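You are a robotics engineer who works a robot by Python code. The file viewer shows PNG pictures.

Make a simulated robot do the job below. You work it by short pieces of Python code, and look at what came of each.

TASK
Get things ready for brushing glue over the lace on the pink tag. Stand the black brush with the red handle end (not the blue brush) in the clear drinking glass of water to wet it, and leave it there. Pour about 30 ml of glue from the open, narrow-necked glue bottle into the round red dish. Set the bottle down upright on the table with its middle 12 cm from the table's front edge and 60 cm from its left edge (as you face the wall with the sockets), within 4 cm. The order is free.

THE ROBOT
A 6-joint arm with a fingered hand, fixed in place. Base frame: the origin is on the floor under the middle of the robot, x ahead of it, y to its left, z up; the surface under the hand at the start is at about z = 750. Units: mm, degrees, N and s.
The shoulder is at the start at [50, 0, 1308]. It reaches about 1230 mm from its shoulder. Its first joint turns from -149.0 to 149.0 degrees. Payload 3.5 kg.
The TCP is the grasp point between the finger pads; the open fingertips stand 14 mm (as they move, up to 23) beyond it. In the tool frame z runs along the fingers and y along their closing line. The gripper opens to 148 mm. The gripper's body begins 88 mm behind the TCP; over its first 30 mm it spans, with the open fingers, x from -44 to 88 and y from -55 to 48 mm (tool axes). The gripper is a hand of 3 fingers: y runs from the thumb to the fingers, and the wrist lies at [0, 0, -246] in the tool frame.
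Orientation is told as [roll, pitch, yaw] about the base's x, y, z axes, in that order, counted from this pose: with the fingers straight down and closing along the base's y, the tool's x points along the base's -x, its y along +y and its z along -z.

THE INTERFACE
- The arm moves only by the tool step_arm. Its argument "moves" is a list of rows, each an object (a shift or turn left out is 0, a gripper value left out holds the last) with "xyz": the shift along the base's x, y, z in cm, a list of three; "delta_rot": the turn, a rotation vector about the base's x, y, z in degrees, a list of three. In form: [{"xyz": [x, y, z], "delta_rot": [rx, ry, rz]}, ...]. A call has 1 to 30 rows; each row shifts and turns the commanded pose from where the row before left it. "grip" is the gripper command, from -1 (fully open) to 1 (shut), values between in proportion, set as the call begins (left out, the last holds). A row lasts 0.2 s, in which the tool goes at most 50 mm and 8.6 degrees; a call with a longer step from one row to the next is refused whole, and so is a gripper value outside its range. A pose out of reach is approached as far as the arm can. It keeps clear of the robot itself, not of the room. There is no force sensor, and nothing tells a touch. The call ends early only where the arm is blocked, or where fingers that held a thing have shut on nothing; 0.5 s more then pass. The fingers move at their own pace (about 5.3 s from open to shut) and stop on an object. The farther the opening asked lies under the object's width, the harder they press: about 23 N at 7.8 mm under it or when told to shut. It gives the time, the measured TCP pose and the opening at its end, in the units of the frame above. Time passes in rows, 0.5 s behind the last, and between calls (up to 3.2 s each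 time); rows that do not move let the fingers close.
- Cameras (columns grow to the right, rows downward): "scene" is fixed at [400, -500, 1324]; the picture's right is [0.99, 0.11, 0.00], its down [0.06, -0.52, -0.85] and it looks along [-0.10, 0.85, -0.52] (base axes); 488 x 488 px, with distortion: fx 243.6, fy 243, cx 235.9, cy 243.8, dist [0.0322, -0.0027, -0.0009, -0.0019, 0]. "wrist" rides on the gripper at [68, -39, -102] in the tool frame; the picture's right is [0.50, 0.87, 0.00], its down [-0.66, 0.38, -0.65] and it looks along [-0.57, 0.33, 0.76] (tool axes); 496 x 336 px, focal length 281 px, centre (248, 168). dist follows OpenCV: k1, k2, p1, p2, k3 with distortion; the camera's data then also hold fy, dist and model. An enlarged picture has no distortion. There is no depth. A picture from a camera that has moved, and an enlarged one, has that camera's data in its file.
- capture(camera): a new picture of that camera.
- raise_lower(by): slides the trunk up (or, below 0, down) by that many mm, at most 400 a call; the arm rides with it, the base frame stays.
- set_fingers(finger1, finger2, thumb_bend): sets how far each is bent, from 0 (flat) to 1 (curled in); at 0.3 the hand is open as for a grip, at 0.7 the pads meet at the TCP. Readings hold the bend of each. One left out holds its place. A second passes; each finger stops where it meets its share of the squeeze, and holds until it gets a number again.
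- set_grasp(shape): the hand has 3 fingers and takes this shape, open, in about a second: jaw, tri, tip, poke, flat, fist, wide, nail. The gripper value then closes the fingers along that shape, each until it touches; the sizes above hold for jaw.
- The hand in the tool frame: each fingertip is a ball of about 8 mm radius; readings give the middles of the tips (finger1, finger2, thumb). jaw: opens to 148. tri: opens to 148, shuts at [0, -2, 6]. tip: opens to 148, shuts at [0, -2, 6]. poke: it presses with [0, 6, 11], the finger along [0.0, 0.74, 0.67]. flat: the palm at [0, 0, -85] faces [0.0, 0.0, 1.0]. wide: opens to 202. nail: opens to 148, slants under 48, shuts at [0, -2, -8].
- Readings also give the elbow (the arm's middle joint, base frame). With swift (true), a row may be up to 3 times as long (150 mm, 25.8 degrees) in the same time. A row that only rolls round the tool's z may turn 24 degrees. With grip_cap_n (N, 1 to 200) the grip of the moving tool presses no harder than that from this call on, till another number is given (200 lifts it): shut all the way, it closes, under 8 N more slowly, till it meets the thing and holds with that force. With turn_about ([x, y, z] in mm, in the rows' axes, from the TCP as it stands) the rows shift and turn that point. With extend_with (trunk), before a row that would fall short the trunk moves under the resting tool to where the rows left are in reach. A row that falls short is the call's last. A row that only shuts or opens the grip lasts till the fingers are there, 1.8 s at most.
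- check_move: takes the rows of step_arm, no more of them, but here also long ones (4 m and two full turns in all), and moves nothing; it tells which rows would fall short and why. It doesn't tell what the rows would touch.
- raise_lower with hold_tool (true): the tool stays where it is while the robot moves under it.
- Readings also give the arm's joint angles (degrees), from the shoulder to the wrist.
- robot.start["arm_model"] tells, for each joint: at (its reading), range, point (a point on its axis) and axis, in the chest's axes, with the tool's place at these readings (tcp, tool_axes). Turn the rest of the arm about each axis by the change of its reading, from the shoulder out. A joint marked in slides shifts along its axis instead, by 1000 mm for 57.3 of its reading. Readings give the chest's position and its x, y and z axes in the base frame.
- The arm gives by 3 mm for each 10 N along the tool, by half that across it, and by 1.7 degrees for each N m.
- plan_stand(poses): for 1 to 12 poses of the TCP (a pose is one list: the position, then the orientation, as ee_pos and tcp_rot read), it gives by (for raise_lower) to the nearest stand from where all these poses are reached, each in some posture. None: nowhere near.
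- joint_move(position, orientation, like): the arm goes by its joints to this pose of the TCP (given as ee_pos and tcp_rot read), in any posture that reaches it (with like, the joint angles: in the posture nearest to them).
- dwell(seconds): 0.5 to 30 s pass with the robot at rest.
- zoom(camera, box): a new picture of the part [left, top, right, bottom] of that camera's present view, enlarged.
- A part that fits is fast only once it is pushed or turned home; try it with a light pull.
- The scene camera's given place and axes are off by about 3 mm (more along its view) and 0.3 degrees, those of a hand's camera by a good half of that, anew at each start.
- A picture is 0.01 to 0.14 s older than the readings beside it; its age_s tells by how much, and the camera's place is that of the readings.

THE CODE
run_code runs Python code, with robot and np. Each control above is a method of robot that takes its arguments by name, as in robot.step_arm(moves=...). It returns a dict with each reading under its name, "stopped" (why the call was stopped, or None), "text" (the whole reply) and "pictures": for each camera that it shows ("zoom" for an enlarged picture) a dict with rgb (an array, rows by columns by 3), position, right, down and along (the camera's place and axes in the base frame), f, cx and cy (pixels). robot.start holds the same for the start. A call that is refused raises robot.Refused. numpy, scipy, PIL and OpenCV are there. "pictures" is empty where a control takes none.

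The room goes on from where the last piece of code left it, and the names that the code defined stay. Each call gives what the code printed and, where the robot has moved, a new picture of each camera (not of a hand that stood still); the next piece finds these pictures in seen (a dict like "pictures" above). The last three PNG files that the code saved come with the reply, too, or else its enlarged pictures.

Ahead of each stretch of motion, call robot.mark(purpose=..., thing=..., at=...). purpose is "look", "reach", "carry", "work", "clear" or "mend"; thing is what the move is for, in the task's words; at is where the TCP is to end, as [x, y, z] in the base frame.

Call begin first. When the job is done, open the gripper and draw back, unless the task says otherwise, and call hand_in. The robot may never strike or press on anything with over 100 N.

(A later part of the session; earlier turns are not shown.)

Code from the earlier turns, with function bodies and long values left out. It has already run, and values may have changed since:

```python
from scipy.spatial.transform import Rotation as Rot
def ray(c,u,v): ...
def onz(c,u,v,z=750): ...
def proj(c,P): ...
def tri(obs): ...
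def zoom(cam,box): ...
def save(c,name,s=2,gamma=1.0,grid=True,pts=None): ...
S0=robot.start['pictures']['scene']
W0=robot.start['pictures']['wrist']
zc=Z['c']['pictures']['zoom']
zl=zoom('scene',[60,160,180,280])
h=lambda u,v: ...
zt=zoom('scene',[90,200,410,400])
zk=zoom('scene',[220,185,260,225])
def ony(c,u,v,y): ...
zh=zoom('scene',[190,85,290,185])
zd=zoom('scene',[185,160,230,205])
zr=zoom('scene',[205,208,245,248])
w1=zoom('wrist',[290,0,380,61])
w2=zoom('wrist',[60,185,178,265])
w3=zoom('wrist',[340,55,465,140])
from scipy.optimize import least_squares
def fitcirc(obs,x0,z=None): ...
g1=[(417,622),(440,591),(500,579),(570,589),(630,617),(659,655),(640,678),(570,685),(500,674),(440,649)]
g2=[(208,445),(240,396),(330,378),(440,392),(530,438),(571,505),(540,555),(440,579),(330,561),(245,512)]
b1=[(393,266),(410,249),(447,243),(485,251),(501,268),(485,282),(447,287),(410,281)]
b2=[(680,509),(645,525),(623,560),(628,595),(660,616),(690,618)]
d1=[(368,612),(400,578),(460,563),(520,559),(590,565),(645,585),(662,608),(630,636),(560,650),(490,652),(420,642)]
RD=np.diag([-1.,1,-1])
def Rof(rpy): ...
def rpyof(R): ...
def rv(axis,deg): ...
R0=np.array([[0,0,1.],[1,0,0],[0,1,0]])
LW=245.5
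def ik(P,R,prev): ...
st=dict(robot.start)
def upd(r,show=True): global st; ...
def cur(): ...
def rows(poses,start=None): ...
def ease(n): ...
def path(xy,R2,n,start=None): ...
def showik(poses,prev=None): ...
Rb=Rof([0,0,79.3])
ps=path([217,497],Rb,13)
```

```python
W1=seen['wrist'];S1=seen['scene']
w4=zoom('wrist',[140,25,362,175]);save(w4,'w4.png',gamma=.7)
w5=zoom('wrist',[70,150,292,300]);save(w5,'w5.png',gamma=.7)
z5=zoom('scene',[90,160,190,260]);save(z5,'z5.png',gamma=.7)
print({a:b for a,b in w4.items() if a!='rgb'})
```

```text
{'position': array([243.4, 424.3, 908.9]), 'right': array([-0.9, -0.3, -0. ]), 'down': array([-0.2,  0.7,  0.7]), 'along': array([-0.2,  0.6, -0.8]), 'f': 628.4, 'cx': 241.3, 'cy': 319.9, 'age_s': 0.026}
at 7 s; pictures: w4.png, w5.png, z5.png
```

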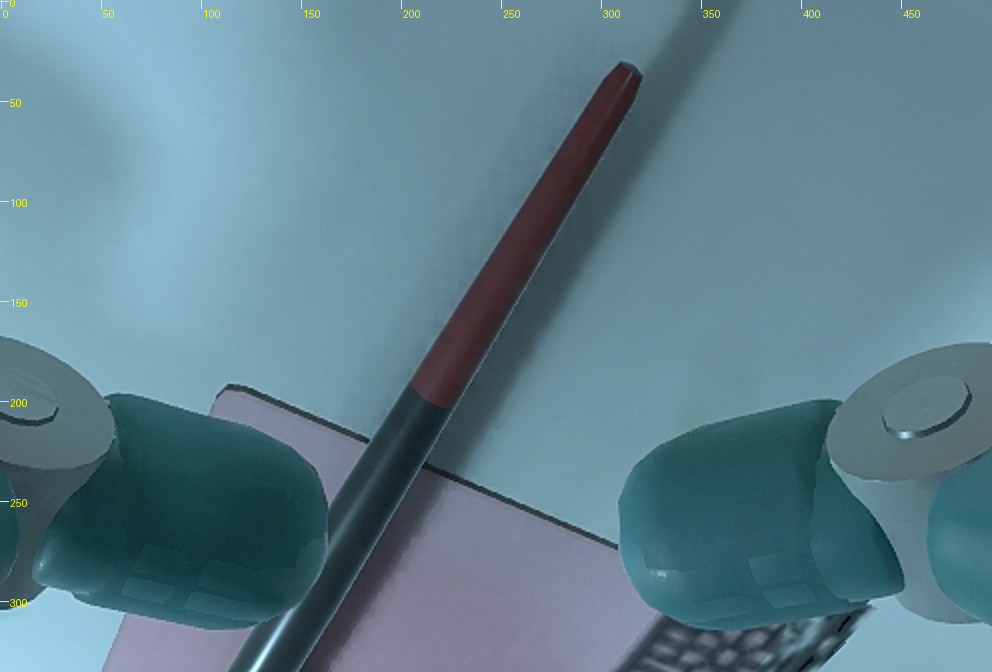

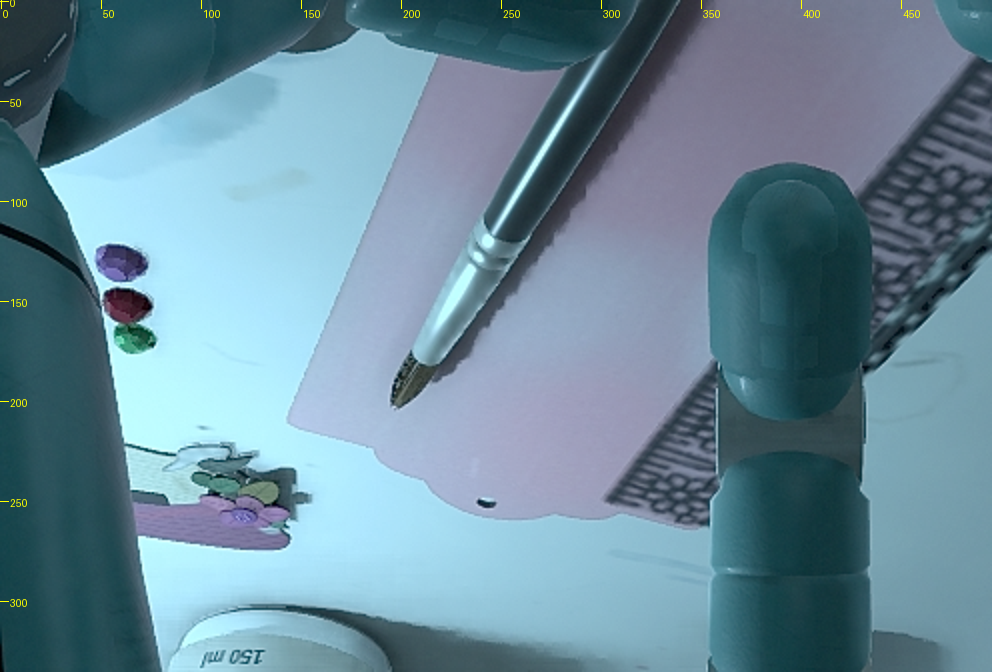

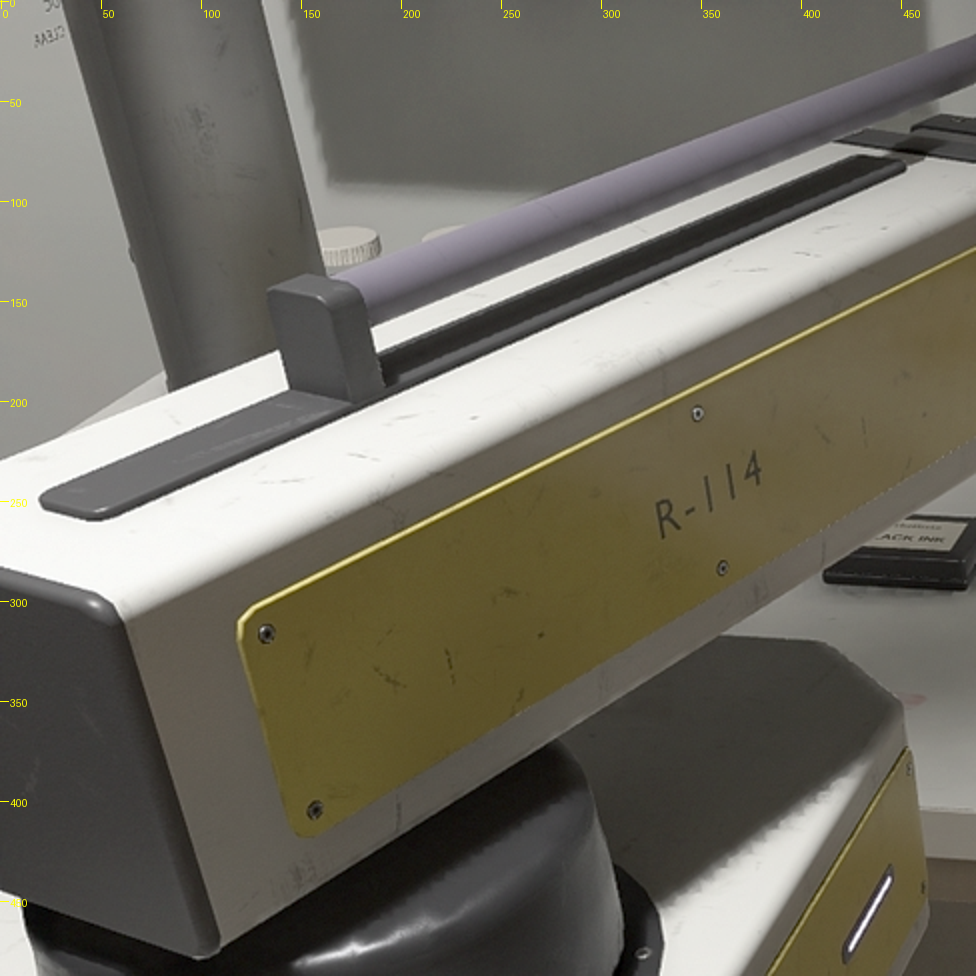

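```python
print('left edge',onz(z5,*h(160,372)),onz(z5,*h(80,421)))
print('end',tri([(w4,*h(630,68)),(zr,*h(358,764))]))
print('red/black top',tri([(w4,*h(430,399)),(zr,*h(447,633))]))
print('tip',tri([(w5,*h(395,407)),(w1,*h(555,455))]),'hole',tri([(w5,*h(486,502)),(w1,*h(915,425))]),onz(w5,*h(486,502),751),onz(w1,*h(915,425),751))
print('tag corner',tri([(w4,*h(230,388)),(zr,*h(593,651))]),onz(w4,*h(230,386),750),onz(w4,*h(615,545),750))
for z in (757,759,761):
    print(z,[onz(w4,*h(*p),z) for p in [(630,68),(541,217),(430,395),(270,665)]], onz(w5,*h(505,230),756))
    print(np.linalg.norm(onz(w4,*h(412,384),z)-onz(w4,*h(451,408),z)),np.linalg.norm(onz(w4,*h(524,207),z)-onz(w4,*h(558,227),z)))
P,R=cur()
T=[P+R@np.array(t) for t in st['fingertips']];print(T,proj(w4,T)*2+.5,proj(w5,T)*2+.5)
```

```text
left edge [-601.8  904.2  750. ] [-604.1  817.4  750. ]
end (array([213.1, 462.5, 751.9]), [0.7, 0.7])
red/black top (array([222.5, 511.6, 753.8]), [0.8, 0.8])
tip (array([249.9, 652. , 762.1]), [0.1, 0.1]) hole (array([225.7, 690.6, 756.7]), [0.1, 0.1]) [225.2 700.6 751. ] [225.8 693.5 751. ]
tag corner (array([249.6, 525.7, 743.4]), [0.7, 0.7]) [248.7 521.1 750. ] [185.9 528.9 750. ]
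757 [array([213.4, 461.2, 757. ]), array([216.9, 480.9, 757. ]), array([222.3, 509.2, 757. ]), array([232. , 565.2, 757. ])] [238.4 600.  756. ]
6.41704250603065 4.97319690085705
759 [array([213.8, 460.7, 759. ]), array([217.2, 480.1, 759. ]), array([222.6, 508.1, 759. ]), array([232.1, 563.3, 759. ])] [238.4 600.  756. ]
6.332552150454204 4.907717020661426
761 [array([214.2, 460.2, 761. ]), array([217.6, 479.4, 761. ]), array([222.9, 506.9, 761. ]), array([232.3, 561.5, 761. ])] [238.4 600.  756. ]
6.248061794877773 4.842237140465818
[array([202.3, 480.5, 815.2]), array([210.3, 520.8, 815.3]), array([240.8, 494.7, 817.4])] [[711.5 520.1]
 [483.4 785.9]
 [259.5 540.4]] [[1024.3  -38.5]
 [ 796.2  227.3]
 [ 572.3  -18.2]]
at 7 s; pictures: none, as the robot has not moved
```

```python
robot.mark(purpose='reach',thing='black brush with the red handle end',at=[218,498,751])
upd(robot.raise_lower(by=-56.5))
upd(robot.step_arm(moves=[{}],grip=1,grip_cap_n=5))
w6=zoom('wrist',[140,60,362,210]);save(w6,'w6.png',gamma=.7)
z6=zoom('scene',[200,208,245,253]);save(z6,'z6.png',gamma=.7)
```

```text
{'stopped': None, 'time_s': 8.1, 'ee_pos': [218.1, 497.7, 749.3], 'tcp_rot': [-0.2, -0.2, 79.2], 'finger_gap': 34.1, 'bend': [0.66, 0.67, 0.54], 'fingertips': [[20.5, 12.1, -7.7], [-19.1, 12.1, -9.6], [-0.6, -23.0, -9.7]], 'joint angles': [-71.4, 0.0, 1.8, 3.0, -0.1, -89.7, -97.7], 'chest position': [-0.2, 0.0, 995.1]}
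{'stopped': None, 'time_s': 10.1, 'ee_pos': [218.3, 498.4, 750.1], 'tcp_rot': [-0.2, -0.2, 79.2], 'finger_gap': 4.5, 'bend': [0.74, 0.74, 0.61], 'fingertips': [[6.1, 4.6, -7.8], [-6.9, 5.2, -7.8], [-1.0, -13.5, -8.1]], 'joint angles': [-71.4, 0.0, 1.8, 3.1, -0.2, -89.8, -97.6], 'chest position': [-0.5, 0.3, 996.5]}
at 10 s; pictures: scene, wrist, w6.png, z6.png
```

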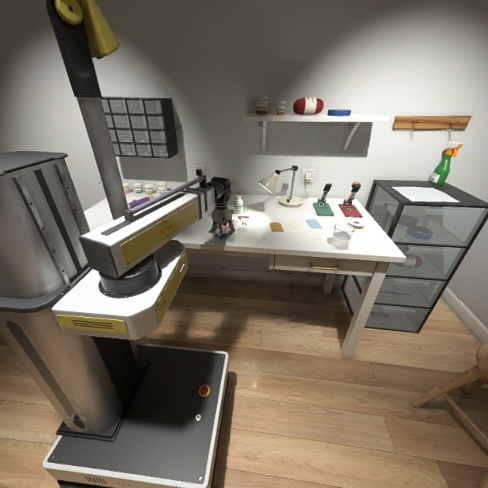

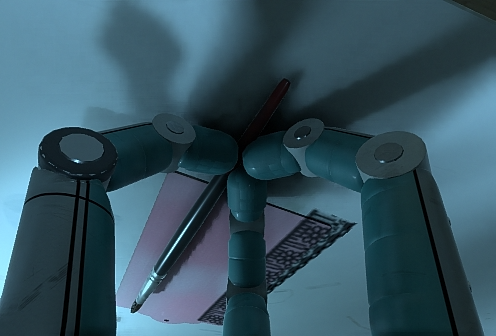

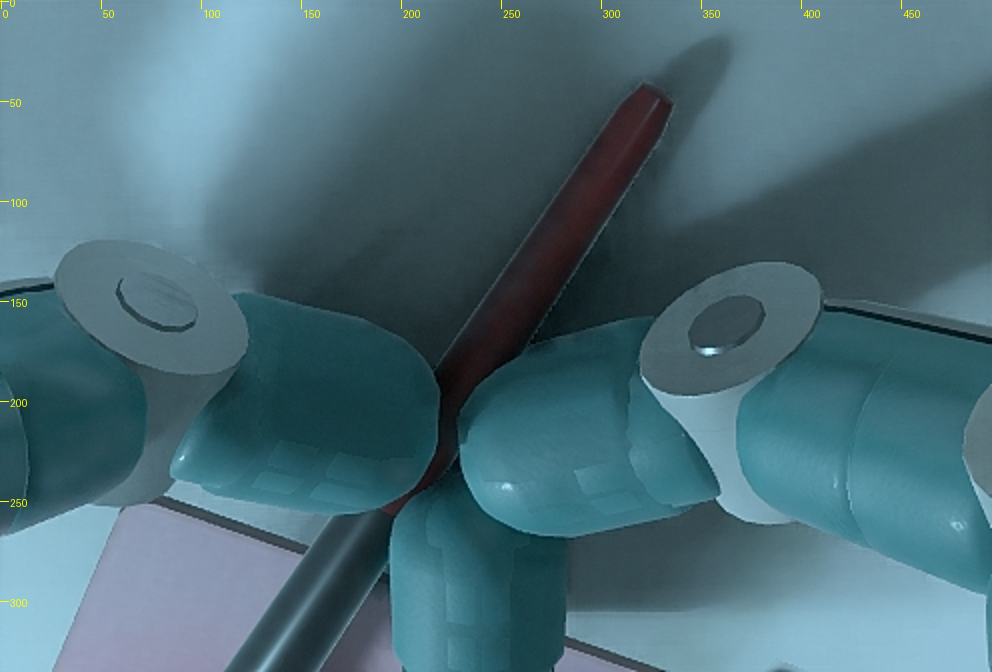

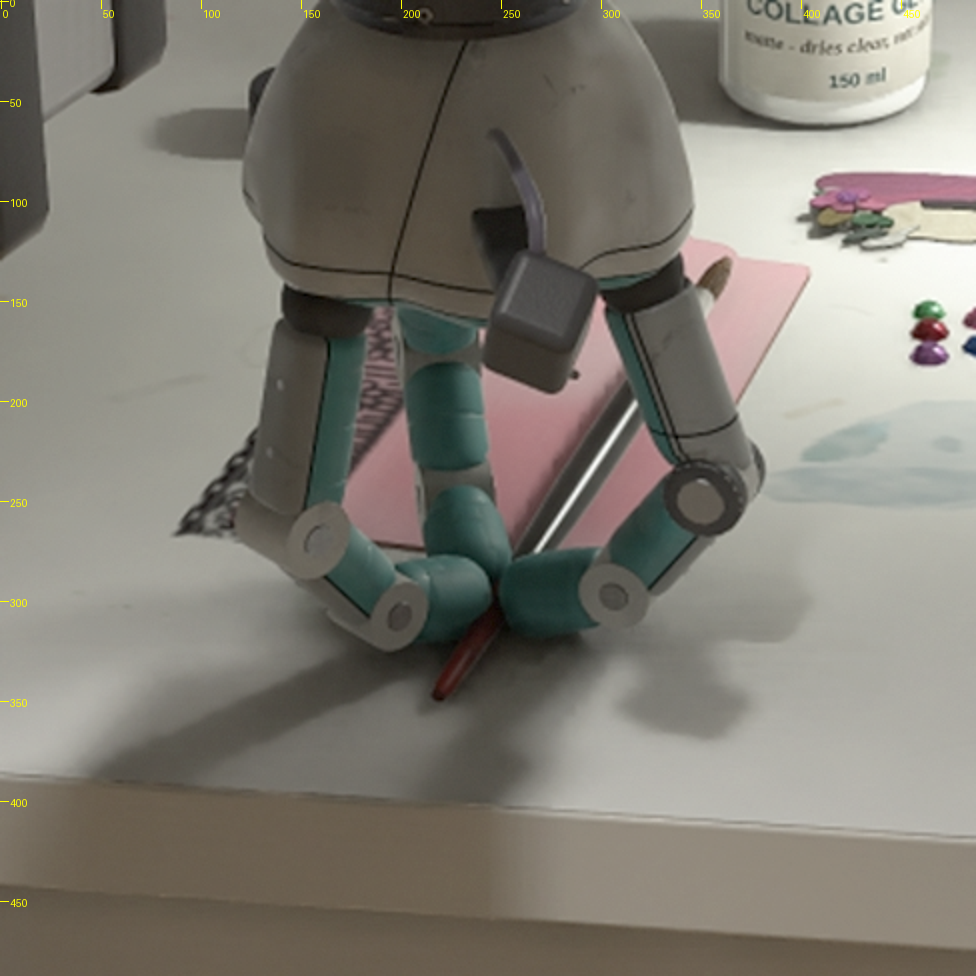

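```python
W2=seen['wrist']
z7=zoom('scene',[70,160,170,260])
robot.mark(purpose='carry',thing='black brush with the red handle end',at=[218,498,790])
upd(robot.raise_lower(by=35))
w7=zoom('wrist',[140,60,362,210]);save(w7,'w7.png',gamma=.7)
z8=zoom('scene',[200,208,245,253]);save(z8,'z8.png',gamma=.7)
save(z7,'z7.png',gamma=.7)
```

```text
{'stopped': None, 'time_s': 11.0, 'ee_pos': [218.1, 498.8, 786.4], 'tcp_rot': [-0.2, -0.2, 79.2], 'finger_gap': 4.3, 'bend': [0.74, 0.74, 0.61], 'fingertips': [[6.1, 4.6, -7.8], [-6.9, 5.2, -7.8], [-1.0, -13.5, -8.1]], 'joint angles': [-71.4, 0.0, 1.8, 3.1, -0.2, -89.8, -97.6], 'chest position': [-0.2, 1.7, 1031.8]}
at 11 s; pictures: scene, wrist, w7.png, z8.png, z7.png
```

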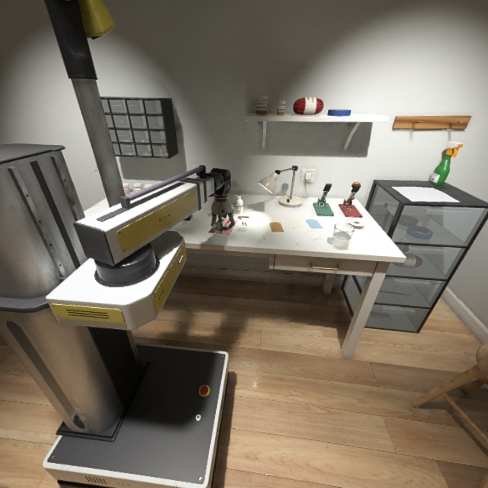

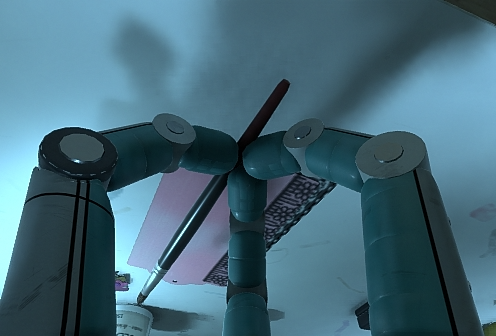

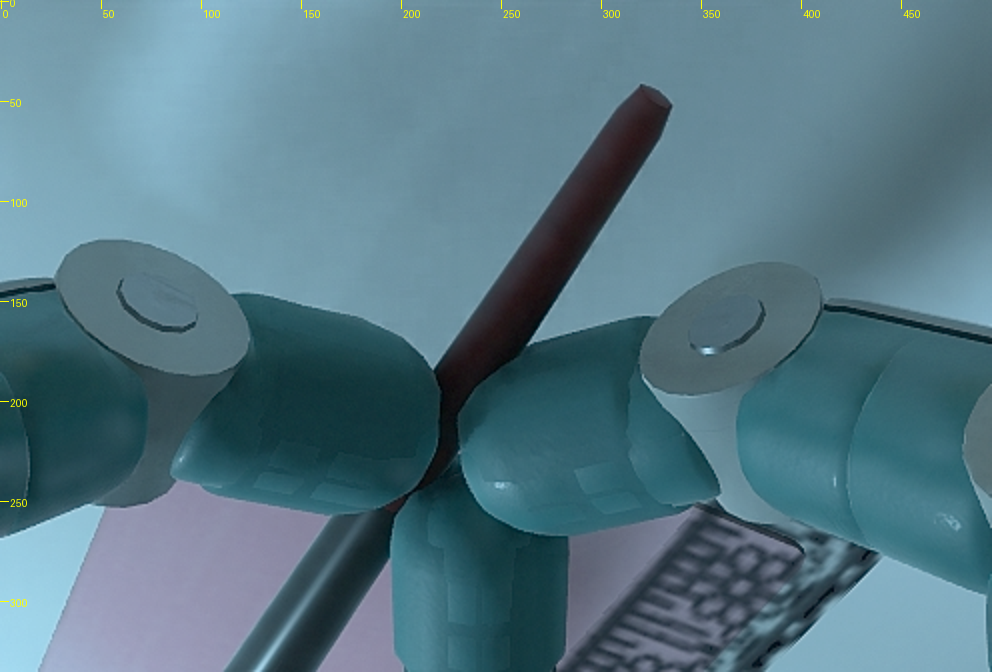

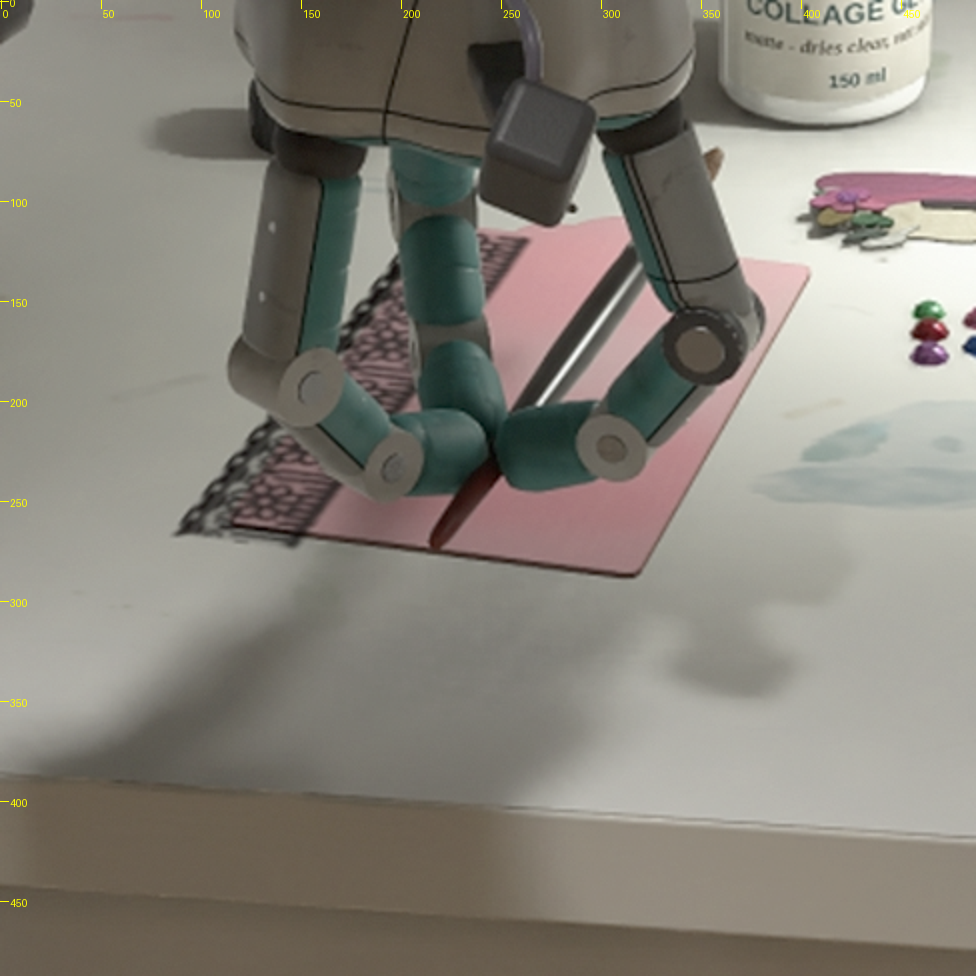

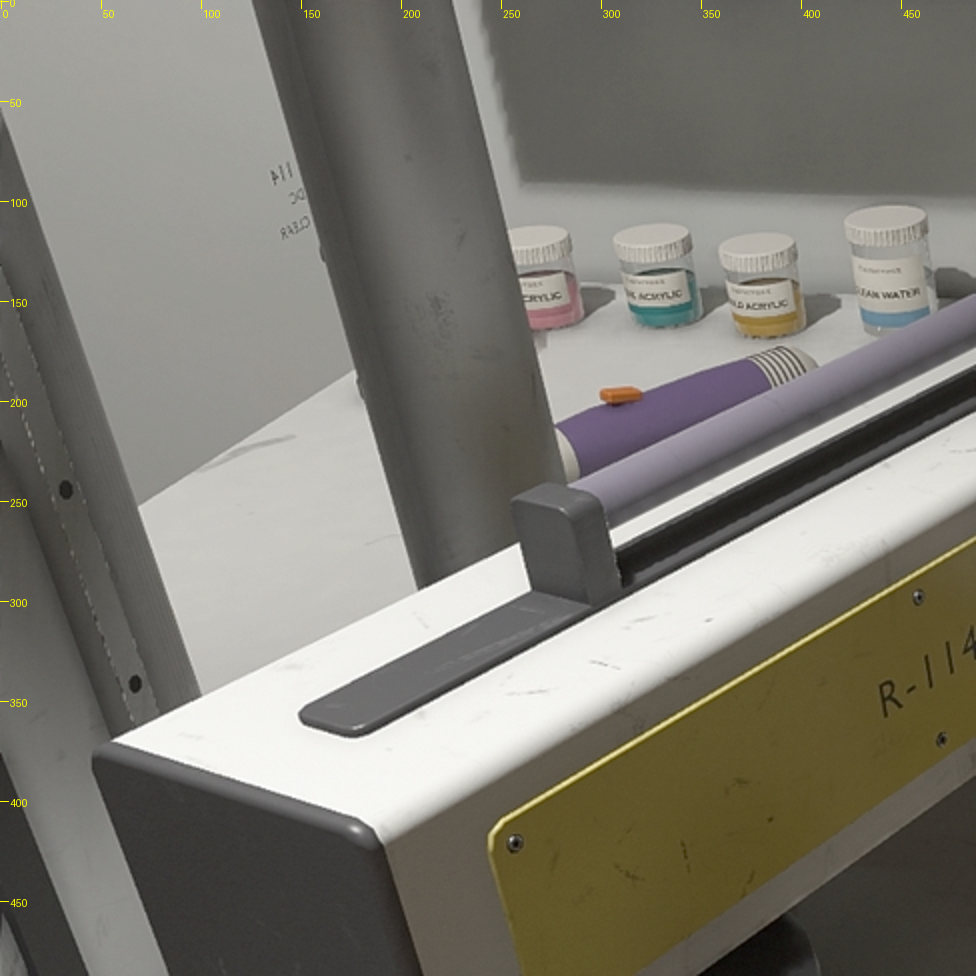

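```python
W3=seen['wrist']
print('left edge',onz(z7,*h(355,371)),onz(z7,*h(141,507)))
P,R=cur()
X,e=tri([(W3,138,305),(z8,*h(718,149))]);print(X,e,R.T@(X-P))
X,e=tri([(w7,*h(656,95)),(z8,*h(434,546))]);print(X,e,R.T@(X-P))
p,d=ray(W3,138,305);p=R.T@(p-P);d=R.T@d;tipT=p+d*(-159-p[0])/d[0];print(tipT)
def Rhp(az,p):
    hh=np.array([np.cos(np.radians(az)),np.sin(np.radians(az)),0]);k=np.array([0,0,1.]);c,s=np.cos(np.radians(p)),np.sin(np.radians(p))
    z=c*hh-s*k;x=s*hh+c*k;return np.stack([x,np.cross(z,x),z],1)
G=np.array([756.,478.])
Rg=Rhp(0,27)
Pg=np.r_[G+[-21,0],0]-Rg@tipT;print(Pg,Rg@tipT)
def swing(P,a0,p0,xy,a1,p1,n,wz,lead=1.0):
    Wa=P[:2]-LW*Rhp(a0,p0)[:2,2];Wb=np.array(xy)-LW*Rhp(a1,p1)[:2,2];out=[]
    for s in ease(n):
        t=1-(1-s)**lead if s<1 else 1
        R=Rhp(a0+(a1-a0)*s,p0+(p1-p0)*t);W=np.r_[Wa+(Wb-Wa)*s,wz];out.append((W+LW*R[:,2],R))
    return out
P1=P+[0,0,110]
ps=swing(P1,-100.8,90,Pg[:2],0,27,22,P1[2]+LW,1.3)
showik(ps[::3]);print(np.array([a+b@tipT for a,b in ps]))
rr=rows(ps,(P1,R));print(max(np.linalg.norm(r['xyz']) for r in rr),max(np.linalg.norm(r['delta_rot']) for r in rr))
print(robot.check_move(moves=rr)['text'])
```

```text
left edge [-599.   904.7  750. ] [-600.5  682.7  750. ]
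[251.5 663.9 789.3] [2.6, 2.6] [-168.4   -1.9   -2.3]
[215.5 460.8 785.8] [1.5, 1.5] [37.8 -4.6  0.5]
[-159.    -2.4   -8.7]
[815.  475.6 137.7] [ -80.     2.4 -137.7]
[222.  494.3 896.4] A 71.0 ext 527 [ -0.2 -91.  -99.5] W [ 222.7  498.5 1141.9]
[276.6 445.9 901.5] A 65.8 ext 542 [  -5.6 -100.3 -118.6] W [ 273.2  495.4 1141.9]
[362.4 400.6 916.2] A 60.4 ext 565 [ -17.9 -105.  -141.2] W [ 330.6  491.9 1141.9]
[465.8 375.2 938.4] A 55.4 ext 593 [ -32.2 -101.5 -162.5] W [ 388.   488.4 1141.9]
[575.5 374.9 965.1] A 50.8 ext 625 [ -43.9  -90.7 -179.3] W [ 445.4  484.8 1141.9]
[680.2 399.  993.4] A 46.8 ext 660 [ -51.3  -75.5 -191.3] W [ 502.8  481.3 1141.9]
[ 770.   442.3 1019.3] A 43.1 ext 698 [ -54.1  -58.4 -200.8] W [ 560.3  477.8 1141.9]
[ 815.   475.6 1030.4] A 41.1 ext 723 [ -52.2  -47.8 -207.5] W [ 596.2  475.6 1141.9]
[[250.8 650.8 902.4]
 [253.2 640.3 895.6]
 [259.2 622.5 886. ]
 [268.3 603.2 877.9]
 [280.7 583.1 871.1]
 [296.5 562.7 865.7]
 [315.5 542.6 861.7]
 [337.7 523.4 858.8]
 [362.7 505.5 857.2]
 [390.3 489.3 856.7]
 [420.2 475.2 857.2]
 [451.9 463.6 858.7]
 [485.  454.6 861.1]
 [519.  448.4 864.2]
 [553.4 445.1 867.9]
 [587.6 444.6 872.1]
 [621.3 447.  876.6]
 [653.8 451.9 881.3]
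 [684.6 459.2 885.9]
 [713.1 468.5 890.1]
 [729.5 475.3 892.3]
 [735.  478.  892.7]]
3.781414557009552 6.516078217411522
would fall short: row 12, 13, 14, 15, 16, 17, 18, 19, 20, 21 (row 12: joint 6 at its end (1 is at the shoulder); short by 8.0 mm and 2.0 degrees; another posture of the arm reaches the last pose; with extend_with the robot looks for a place from which the rows are in reach)
fingertips at the last pose, as now bent (base frame): [[810.0, 471.0, 929.0], [804.0, 470.0, 917.0], [808.0, 488.0, 923.0]]
at 11 s; pictures: scene, wrist
```

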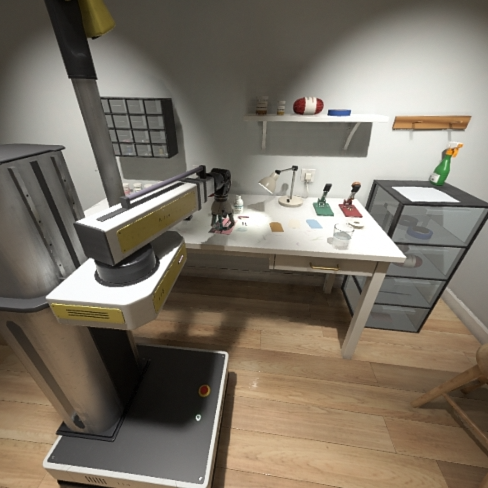

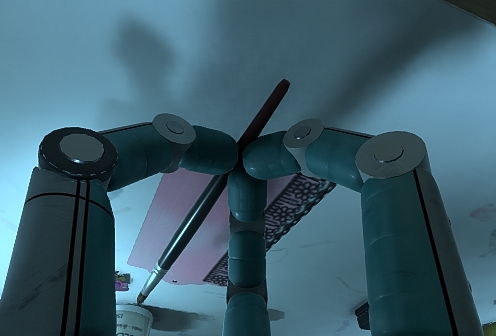

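```python
Rg=Rhp(100,25);hg=np.array([np.cos(np.radians(100)),np.sin(np.radians(100))])
Pg=np.r_[G-19*hg,0]-Rg@tipT;print(Pg,Rg@tipT)
P1=P+[0,0,105]
ps=swing(P1,-100.8,90,Pg[:2],-260,25,26,P1[2]+LW,1.25)
showik(ps[::5]);print(np.array([a+b@tipT for a,b in ps])[::2])
rr=rows(ps,(P1,R));m1,m2=max(np.linalg.norm(r['xyz']) for r in rr),max(np.linalg.norm(r['delta_rot']) for r in rr);print(m1,m2)
t=robot.check_move(moves=rr)['text'];print(t)
if t.startswith('every') and m1<5 and m2<8.6:
    robot.mark(purpose='carry',thing='black brush with the red handle end',at=[float(Pg[0]),float(Pg[1]),905])
    upd(robot.raise_lower(by=105))
    upd(robot.step_arm(moves=rr))
    z9=zoom('scene',[290,140,400,250]);save(z9,'z9.png',gamma=.8)
    w9=zoom('wrist',[60,176,296,336]);save(w9,'w9.png',gamma=.8)
```

```text
[748.6 533.7 140.4] [  10.7  -74.4 -140.4]
[223.1 493.5 891.4] A 70.8 ext 526 [ -0.1 -90.8 -96.8] W [ 223.8  496.9 1136.9]
[287.8 411.2 901.2] A 58.3 ext 541 [   3.4 -105.9  -77.7] W [ 335.   461.  1136.9]
[328.7 393.1 928.3] A 46.2 ext 584 [  18.8 -116.2  -52.4] W [ 454.8  422.2 1136.9]
[409.1 445.3 966.4] A 36.2 ext 649 [  40.9 -113.3  -24.5] W [ 574.6  383.4 1136.9]
[ 571.6  513.6 1007.7] A 28.1 ext 730 [ 58.  -96.7  -4.2] W [ 694.3  344.7 1136.9]
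[ 748.6  533.7 1033.1] A 23.1 ext 800 [ 64.4 -78.2   5.6] W [ 787.3  314.6 1136.9]
[[259.7 648.4 897.9]
 [317.7 604.2 884. ]
 [373.9 548.7 870.5]
 [415.2 496.9 860.7]
 [444.2 453.5 854.6]
 [465.4 422.2 851.9]
 [483.8 404.4 852.3]
 [504.7 399.9 855.5]
 [532.8 406.7 861.1]
 [571.6 421.1 868.5]
 [623.2 438.4 877.1]
 [687.9 453.4 886. ]
 [749.7 459.4 892.2]]
4.762517379112295 7.498686653378009
would fall short: row 12, 14, 18, 23 (row 12: joint 5 at its end (1 is at the shoulder); short by 16.0 mm and 7.0 degrees; another posture of the arm reaches the last pose; with extend_with the robot looks for a place from which the rows are in reach)
fingertips at the last pose, as now bent (base frame): [[753.0, 529.0, 937.0], [755.0, 524.0, 925.0], [737.0, 523.0, 931.0]]
at 11 s; pictures: scene, wrist
```

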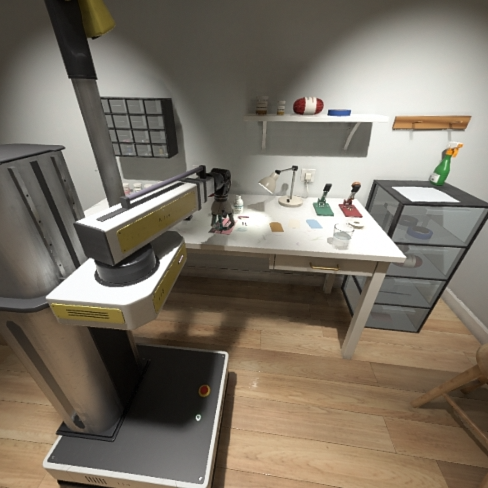

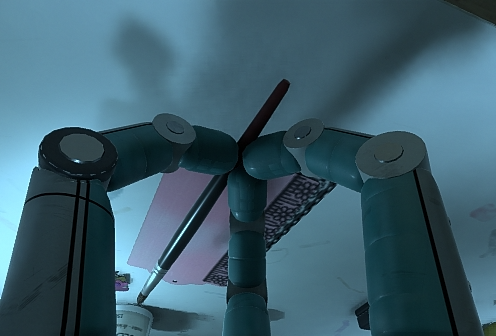

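```python
def fkR(A,q): return rv([0,0,1],A)@rv([1,0,0],q[0])@rv([0,-1,0],q[1])@R0@rv([0,0,1],q[2])
def jpath(Pa,Ra,xy,Rb,n,qa=None,lead=1.0):
    qa=np.array(st['joint angles'][4:]) if qa is None else qa
    A,e,qa,Wa=ik(Pa,Ra,qa)
    Pb=np.r_[xy[0],xy[1],Wa[2]+LW*Rb[2,2]];A,e,qb,Wb=ik(Pb,Rb,np.array([0,-70.,0]));out=[]
    for s in ease(n):
        s=min(s,1);t=1-(1-s)**lead
        W=Wa+(Wb-Wa)*s;R=fkR(np.degrees(np.arctan2(W[1]-.6,W[0]-51)),qa+(qb-qa)*t);out.append((W+LW*R[:,2],R))
    return out
def ok(rr):
    m1,m2=max(np.linalg.norm(r['xyz']) for r in rr),max(np.linalg.norm(r['delta_rot']) for r in rr)
    t=robot.check_move(moves=rr)['text'];print(round(m1,2),round(m2,2),t.split('\n')[0])
    return t.startswith('every') and m1<5 and m2<8.6
ps=jpath(P1,R,Pg[:2],Rg,24,lead=1.15)
showik(ps[::5]);tp=np.array([a+b@tipT for a,b in ps]);print(tp[::2])
rr=rows(ps,(P1,R))
if ok(rr) and tp[:,1].max()<670 and tp[tp[:,0]>690,2].min()>865:
    robot.mark(purpose='carry',thing='black brush with the red handle end',at=[float(Pg[0]),float(Pg[1]),905])
    upd(robot.raise_lower(by=105))
    upd(robot.step_arm(moves=rr))
    z9=zoom('scene',[290,140,400,250]);save(z9,'z9.png',gamma=.8)
    w9=zoom('wrist',[60,176,296,336]);save(w9,'w9.png',gamma=.8)
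```

```text
[221.3 498.5 891.4] A 70.8 ext 525 [  0.6 -89.6 -96.4] W [ 223.4  496.1 1136.9]
[294.9 505.4 901.5] A 57.2 ext 543 [ 16.2 -86.8 -71.5] W [ 345.   457.  1136.9]
[403.7 526.1 930.3] A 44.3 ext 593 [ 32.2 -83.9 -45.9] W [ 476.   414.8 1136.9]
[539.  541.4 972.1] A 33.8 ext 669 [ 47.2 -81.2 -21.9] W [ 607.   372.6 1136.9]
[ 690.1  540.1 1018.5] A 25.6 ext 762 [ 60.6 -78.8  -0.6] W [ 738.   330.4 1136.9]
[[259.1 652.9 901.4]
 [319.1 638.7 904.3]
 [389.3 614.8 904.5]
 [453.4 586.1 901. ]
 [509.5 556.  895. ]
 [557.2 527.5 887.8]
 [597.4 503.2 881. ]
 [632.  484.6 876.1]
 [663.1 472.2 874.6]
 [693.2 465.1 877.3]
 [724.8 461.9 884.1]
 [754.2 459.9 891.8]]
3.24 9.11 every row is in reach
at 11 s; pictures: scene, wrist
```

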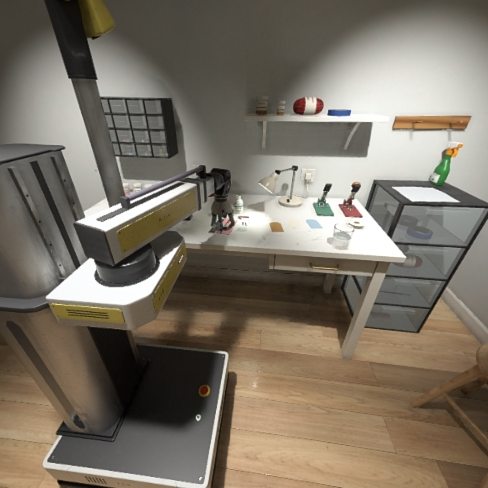

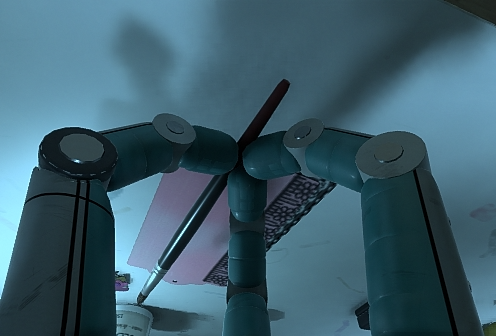

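```python
P1=P+[0,0,90]
ps=jpath(P1,R,Pg[:2],Rg,27,lead=1.1)
rr=rows(ps,(P1,R))
if ok(rr):
    robot.mark(purpose='carry',thing='black brush with the red handle end',at=[float(Pg[0]),float(Pg[1]),905])
    upd(robot.raise_lower(by=90))
    upd(robot.step_arm(moves=rr))
    z9=zoom('scene',[290,140,400,250]);save(z9,'z9.png',gamma=.8)
    w9=zoom('wrist',[30,176,266,336]);save(w9,'w9.png',gamma=.8)
```

```text
2.86 7.79 every row is in reach
{'stopped': None, 'time_s': 12.6, 'ee_pos': [217.2, 499.1, 876.2], 'tcp_rot': [-0.1, -0.2, 79.2], 'finger_gap': 4.3, 'bend': [0.74, 0.74, 0.61], 'fingertips': [[6.1, 4.6, -7.8], [-6.9, 5.2, -7.8], [-1.0, -13.5, -8.1]], 'joint angles': [-71.5, 0.0, 1.8, 3.1, -0.1, -89.8, -97.6], 'chest position': [0.4, -0.2, 1121.7]}
{'stopped': None, 'time_s': 18.5, 'ee_pos': [748.3, 532.1, 1016.9], 'tcp_rot': [0.3, 65.1, -80.0], 'finger_gap': 4.3, 'bend': [0.74, 0.74, 0.61], 'fingertips': [[6.1, 4.6, -7.8], [-6.9, 5.2, -7.8], [-1.0, -13.5, -8.1]], 'joint angles': [-23.0, 0.0, 9.8, 10.8, 64.5, -78.1, 5.5], 'chest position': [0.8, 0.2, 1120.2]}
at 19 s; pictures: scene, wrist, z9.png, w9.png
```

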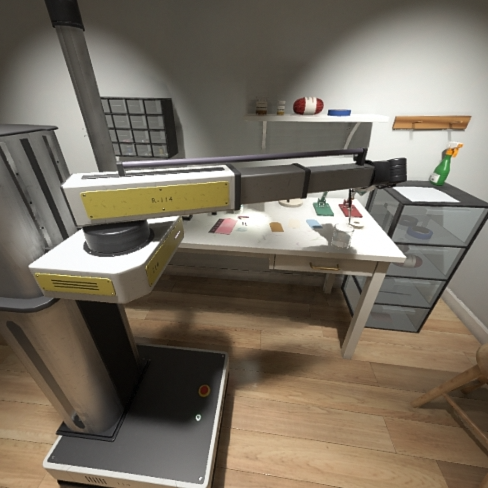

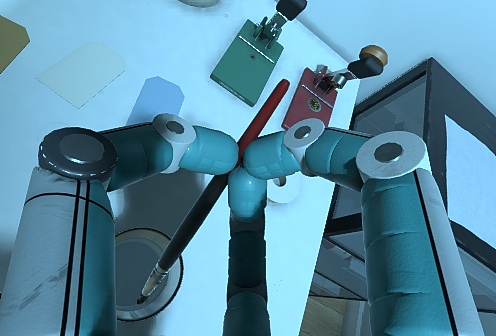

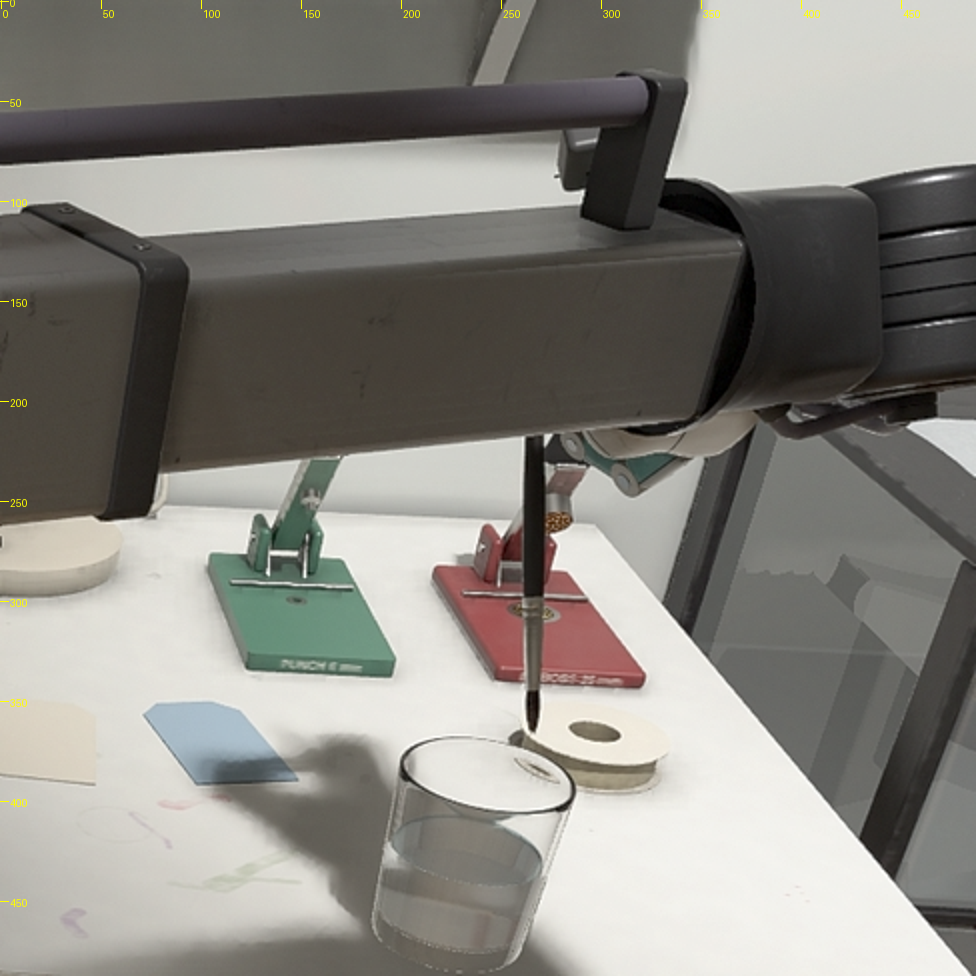

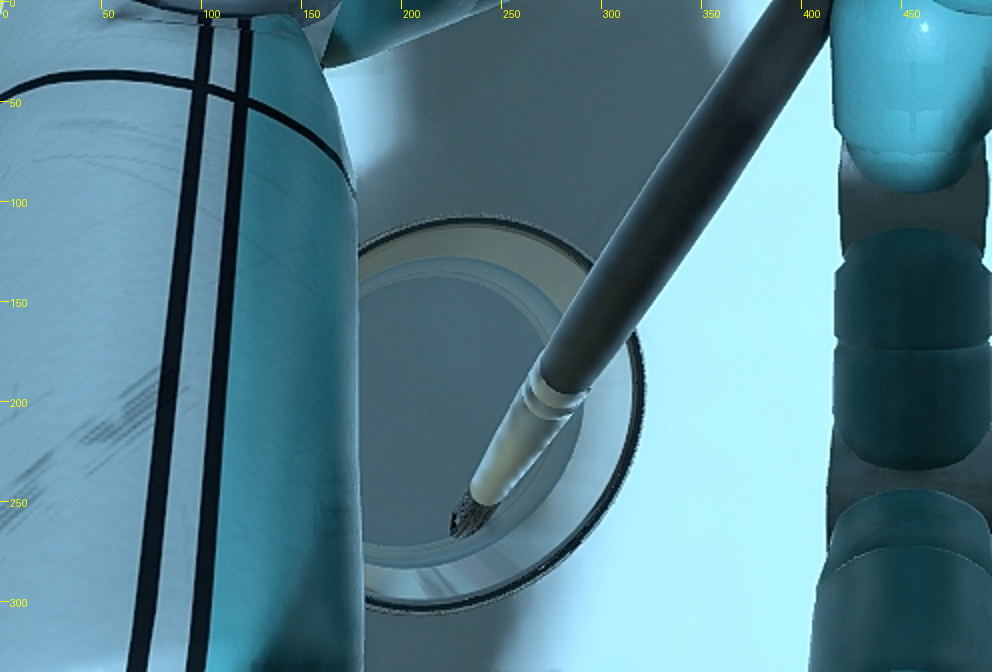

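```python
W4=seen['wrist']
g3=[(360,243),(410,220),(480,213),(550,231),(590,260),(640,330),(646,400),(625,490),(570,560),(500,602),(420,615),(370,609)]
print(fitcirc([(w9,g3),(w2,g2)],[757,472,845,40]),fitcirc([(w9,g3),(zc,g1)],[757,472,845,40]),fitcirc([(w9,g3)],[757,472,845,40],839))
P,R=cur()
X,e=tri([(w9,*h(457,537)),(z9,*h(533,734))]);print(X,e,R.T@(X-P),P+R@tipT)
```

```text
(array([750.4, 478.5, 844.5,  39.6]), np.float64(1.4)) (array([753.4, 478.7, 837.8,  40.2]), np.float64(3.4)) (array([751.2, 478.6, 839. ,  40. ]), np.float64(0.7))
[761.  456.  871.3] [2.3, 2.3] [-164.6   -0.7   -8.6] [758.9 457.9 876.4]
at 19 s; pictures: none, as the robot has not moved
```

```python
robot.mark(purpose='carry',thing='black brush with the red handle end',at=[748,532,907])
upd(robot.raise_lower(by=-110))
wa=robot.capture(camera='wrist')['pictures']['wrist'];save(wa,'wa.png')
```

```text
{'stopped': None, 'time_s': 20.3, 'ee_pos': [749.7, 532.3, 908.2], 'tcp_rot': [0.4, 65.1, -79.7], 'finger_gap': 4.3, 'bend': [0.74, 0.74, 0.61], 'fingertips': [[6.1, 4.6, -7.8], [-6.9, 5.2, -7.8], [-1.0, -13.5, -8.1]], 'joint angles': [-23.0, 0.0, 9.8, 10.8, 64.6, -78.0, 5.4], 'chest position': [0.4, 0.5, 1011.4]}
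at 20 s; pictures: scene, wrist, wa.png
```

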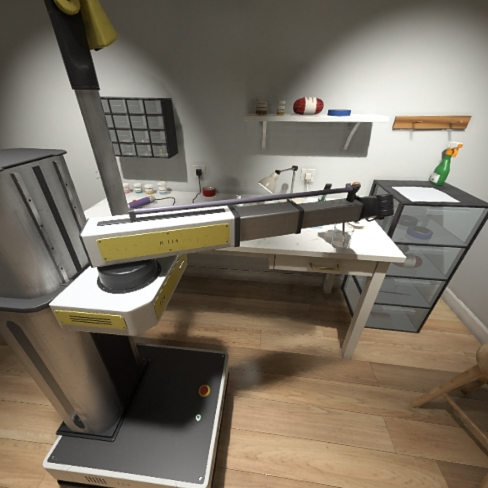

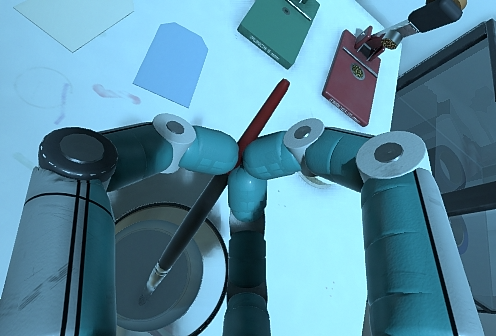

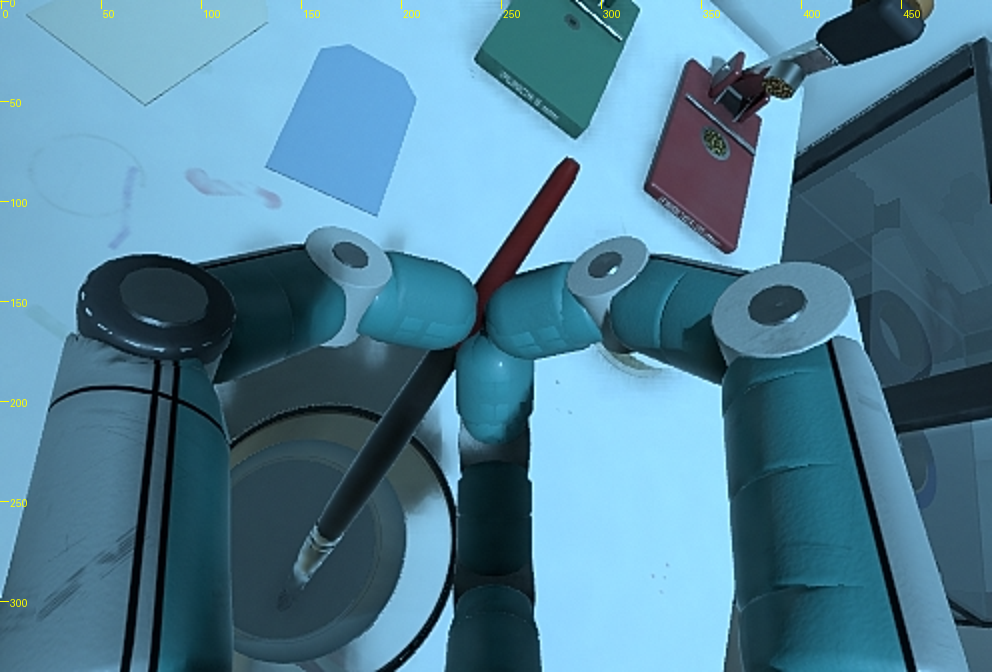

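```python
robot.mark(purpose='clear',thing='black brush with the red handle end',at=[749,532,908])
upd(robot.step_arm(moves=[{}],grip=0.5,grip_cap_n=16))
z10=zoom('scene',[310,190,375,255]);save(z10,'z10.png',gamma=.8)
```

```text
{'stopped': None, 'time_s': 21.4, 'ee_pos': [749.7, 532.3, 908.1], 'tcp_rot': [0.4, 65.1, -79.8], 'finger_gap': 36.6, 'bend': [0.64, 0.65, 0.53], 'fingertips': [[23.2, 12.9, -7.4], [-23.0, 13.2, -7.7], [0.5, -26.2, -7.9]], 'joint angles': [-23.0, 0.0, 9.8, 10.8, 64.5, -78.0, 5.5], 'chest position': [0.4, 0.5, 1011.5]}
at 21 s; pictures: scene, wrist, z10.png
```

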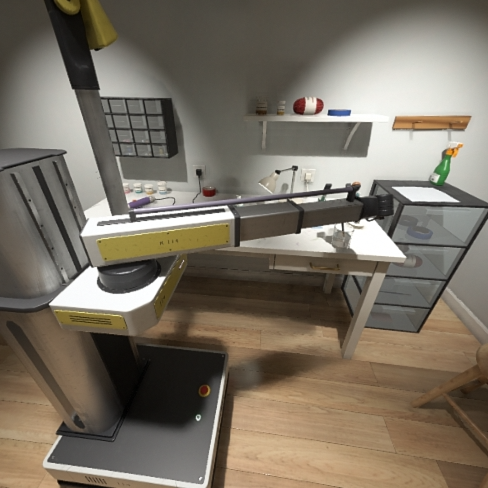

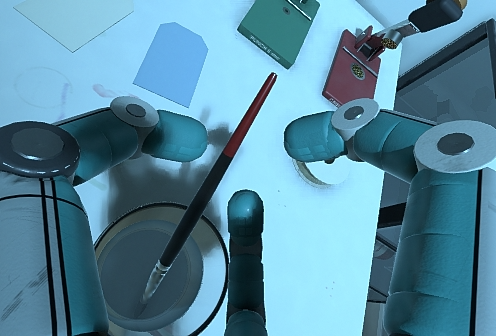

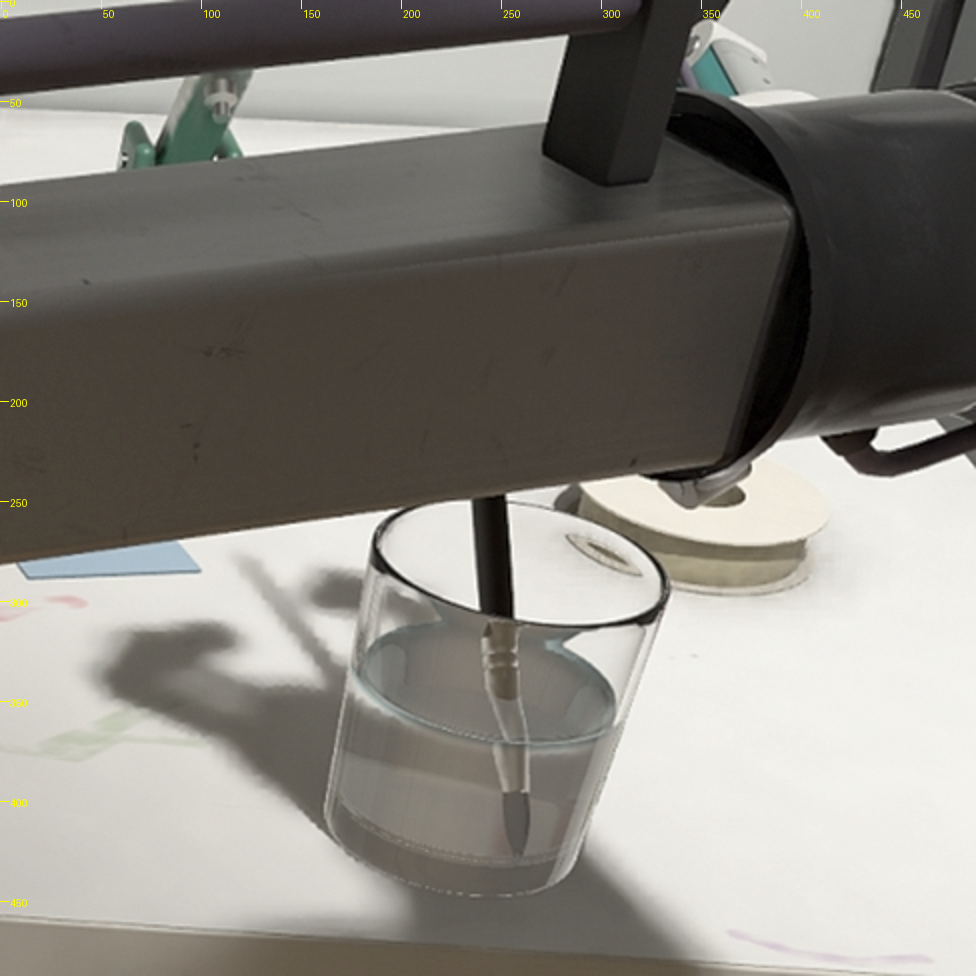

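```python
P,R=cur();wz=P[2]-LW*R[2,2]
Rq=Rhp(90,18)
def bez(C,s):
    C=[np.array(c,float) for c in C]
    while len(C)>1:C=[a+(b-a)*s for a,b in zip(C,C[1:])]
    return C[0]
def bpath(C,R2,n,start=None,t0=0,t1=1):
    P,R=start or cur();wz=P[2]-LW*R[2,2];w=Rot.from_matrix(R2@R.T).as_rotvec();out=[]
    u=np.linspace(0,1,400);pts=np.array([bez([P[:2]]+list(C),s) for s in u]);L=np.r_[0,np.cumsum(np.linalg.norm(np.diff(pts,axis=0),axis=1))];L/=L[-1]
    for s in ease(n):
        t=np.clip((s-t0)/(t1-t0),0,1);Rs=Rot.from_rotvec(w*t).as_matrix()@R
        out.append((np.array([np.interp(s,L,pts[:,0]),np.interp(s,L,pts[:,1]),wz+LW*Rs[2,2]]),Rs))
    return out
ps=bpath([[770,420],[420,480],[298,680]],Rq,19,t0=.2)
showik(ps[::2]);rr=rows(ps)
if ok(rr):
    robot.mark(purpose='reach',thing='glue bottle',at=[288,788,789])
    upd(robot.step_arm(moves=rr))
    upd(robot.set_fingers(finger1=0.61,finger2=0.61,thumb_bend=0.3))
    z11=zoom('scene',[180,140,380,270]);save(z11,'z11.png',gamma=.8)
```

```text
[750.5 524.4 908.1] A 22.4 ext 798 [ 64.6 -78.5   5.2] W [ 788.3  305.  1011.5]
[719.9 484.4 908.1] A 20.5 ext 754 [ 64.7 -80.3   4.4] W [ 757.7  264.9 1011.5]
[654.9 476.5 909.2] A 21.8 ext 689 [ 64.9 -78.7   5. ] W [ 691.2  256.3 1011.5]
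[589.7 486.  913.2] A 24.8 ext 627 [ 65.5 -74.6   6.7] W [ 620.5  263.1 1011.5]
[526.5 505.  917.2] A 29.1 ext 573 [ 65.7 -69.1   8.9] W [ 551.8  279.8 1011.5]
[466.2 531.7 921.3] A 34.9 ext 530 [ 65.5 -62.3  11.7] W [ 485.9  304.2 1011.5]
[409.6 565.6 925.5] A 42.0 ext 501 [ 64.5 -54.3  15.4] W [ 423.7  336.1 1011.5]
[358.2 606.9 929.6] A 49.9 ext 490 [ 62.2 -45.7  20.1] W [ 366.6  375.6 1011.5]
[314.2 655.9 933.8] A 57.8 ext 499 [ 58.4 -37.1  26.1] W [ 316.8  423.1 1011.5]
[298.  680.  935.6] A 61.0 ext 510 [ 56.2 -33.7  29.2] W [ 298.   446.5 1011.5]
3.31 0.9 every row is in reach
{'stopped': None, 'time_s': 25.6, 'ee_pos': [298.2, 678.6, 935.3], 'tcp_rot': [-0.5, 72.0, -90.6], 'finger_gap': 36.5, 'bend': [0.64, 0.65, 0.53], 'fingertips': [[23.2, 12.9, -7.4], [-23.0, 13.2, -7.7], [0.5, -26.2, -7.9]], 'joint angles': [-61.0, 0.0, 1.5, 2.5, 56.3, -33.7, 29.2], 'chest position': [0.4, 0.6, 1011.5]}
{'stopped': None, 'time_s': 26.9, 'ee_pos': [298.2, 678.7, 935.2], 'tcp_rot': [-0.5, 72.0, -90.6], 'finger_gap': 58.3, 'bend': [0.69, 0.7, 0.34], 'fingertips': [[14.2, 7.8, -2.1], [-13.2, 6.7, -2.4], [0.3, -62.8, 6.6]], 'joint angles': [-60.9, 0.0, 1.5, 2.5, 56.3, -33.8, 29.2], 'chest position': [0.4, 0.5, 1011.5]}
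at 27 s; pictures: scene, wrist, z11.png
```

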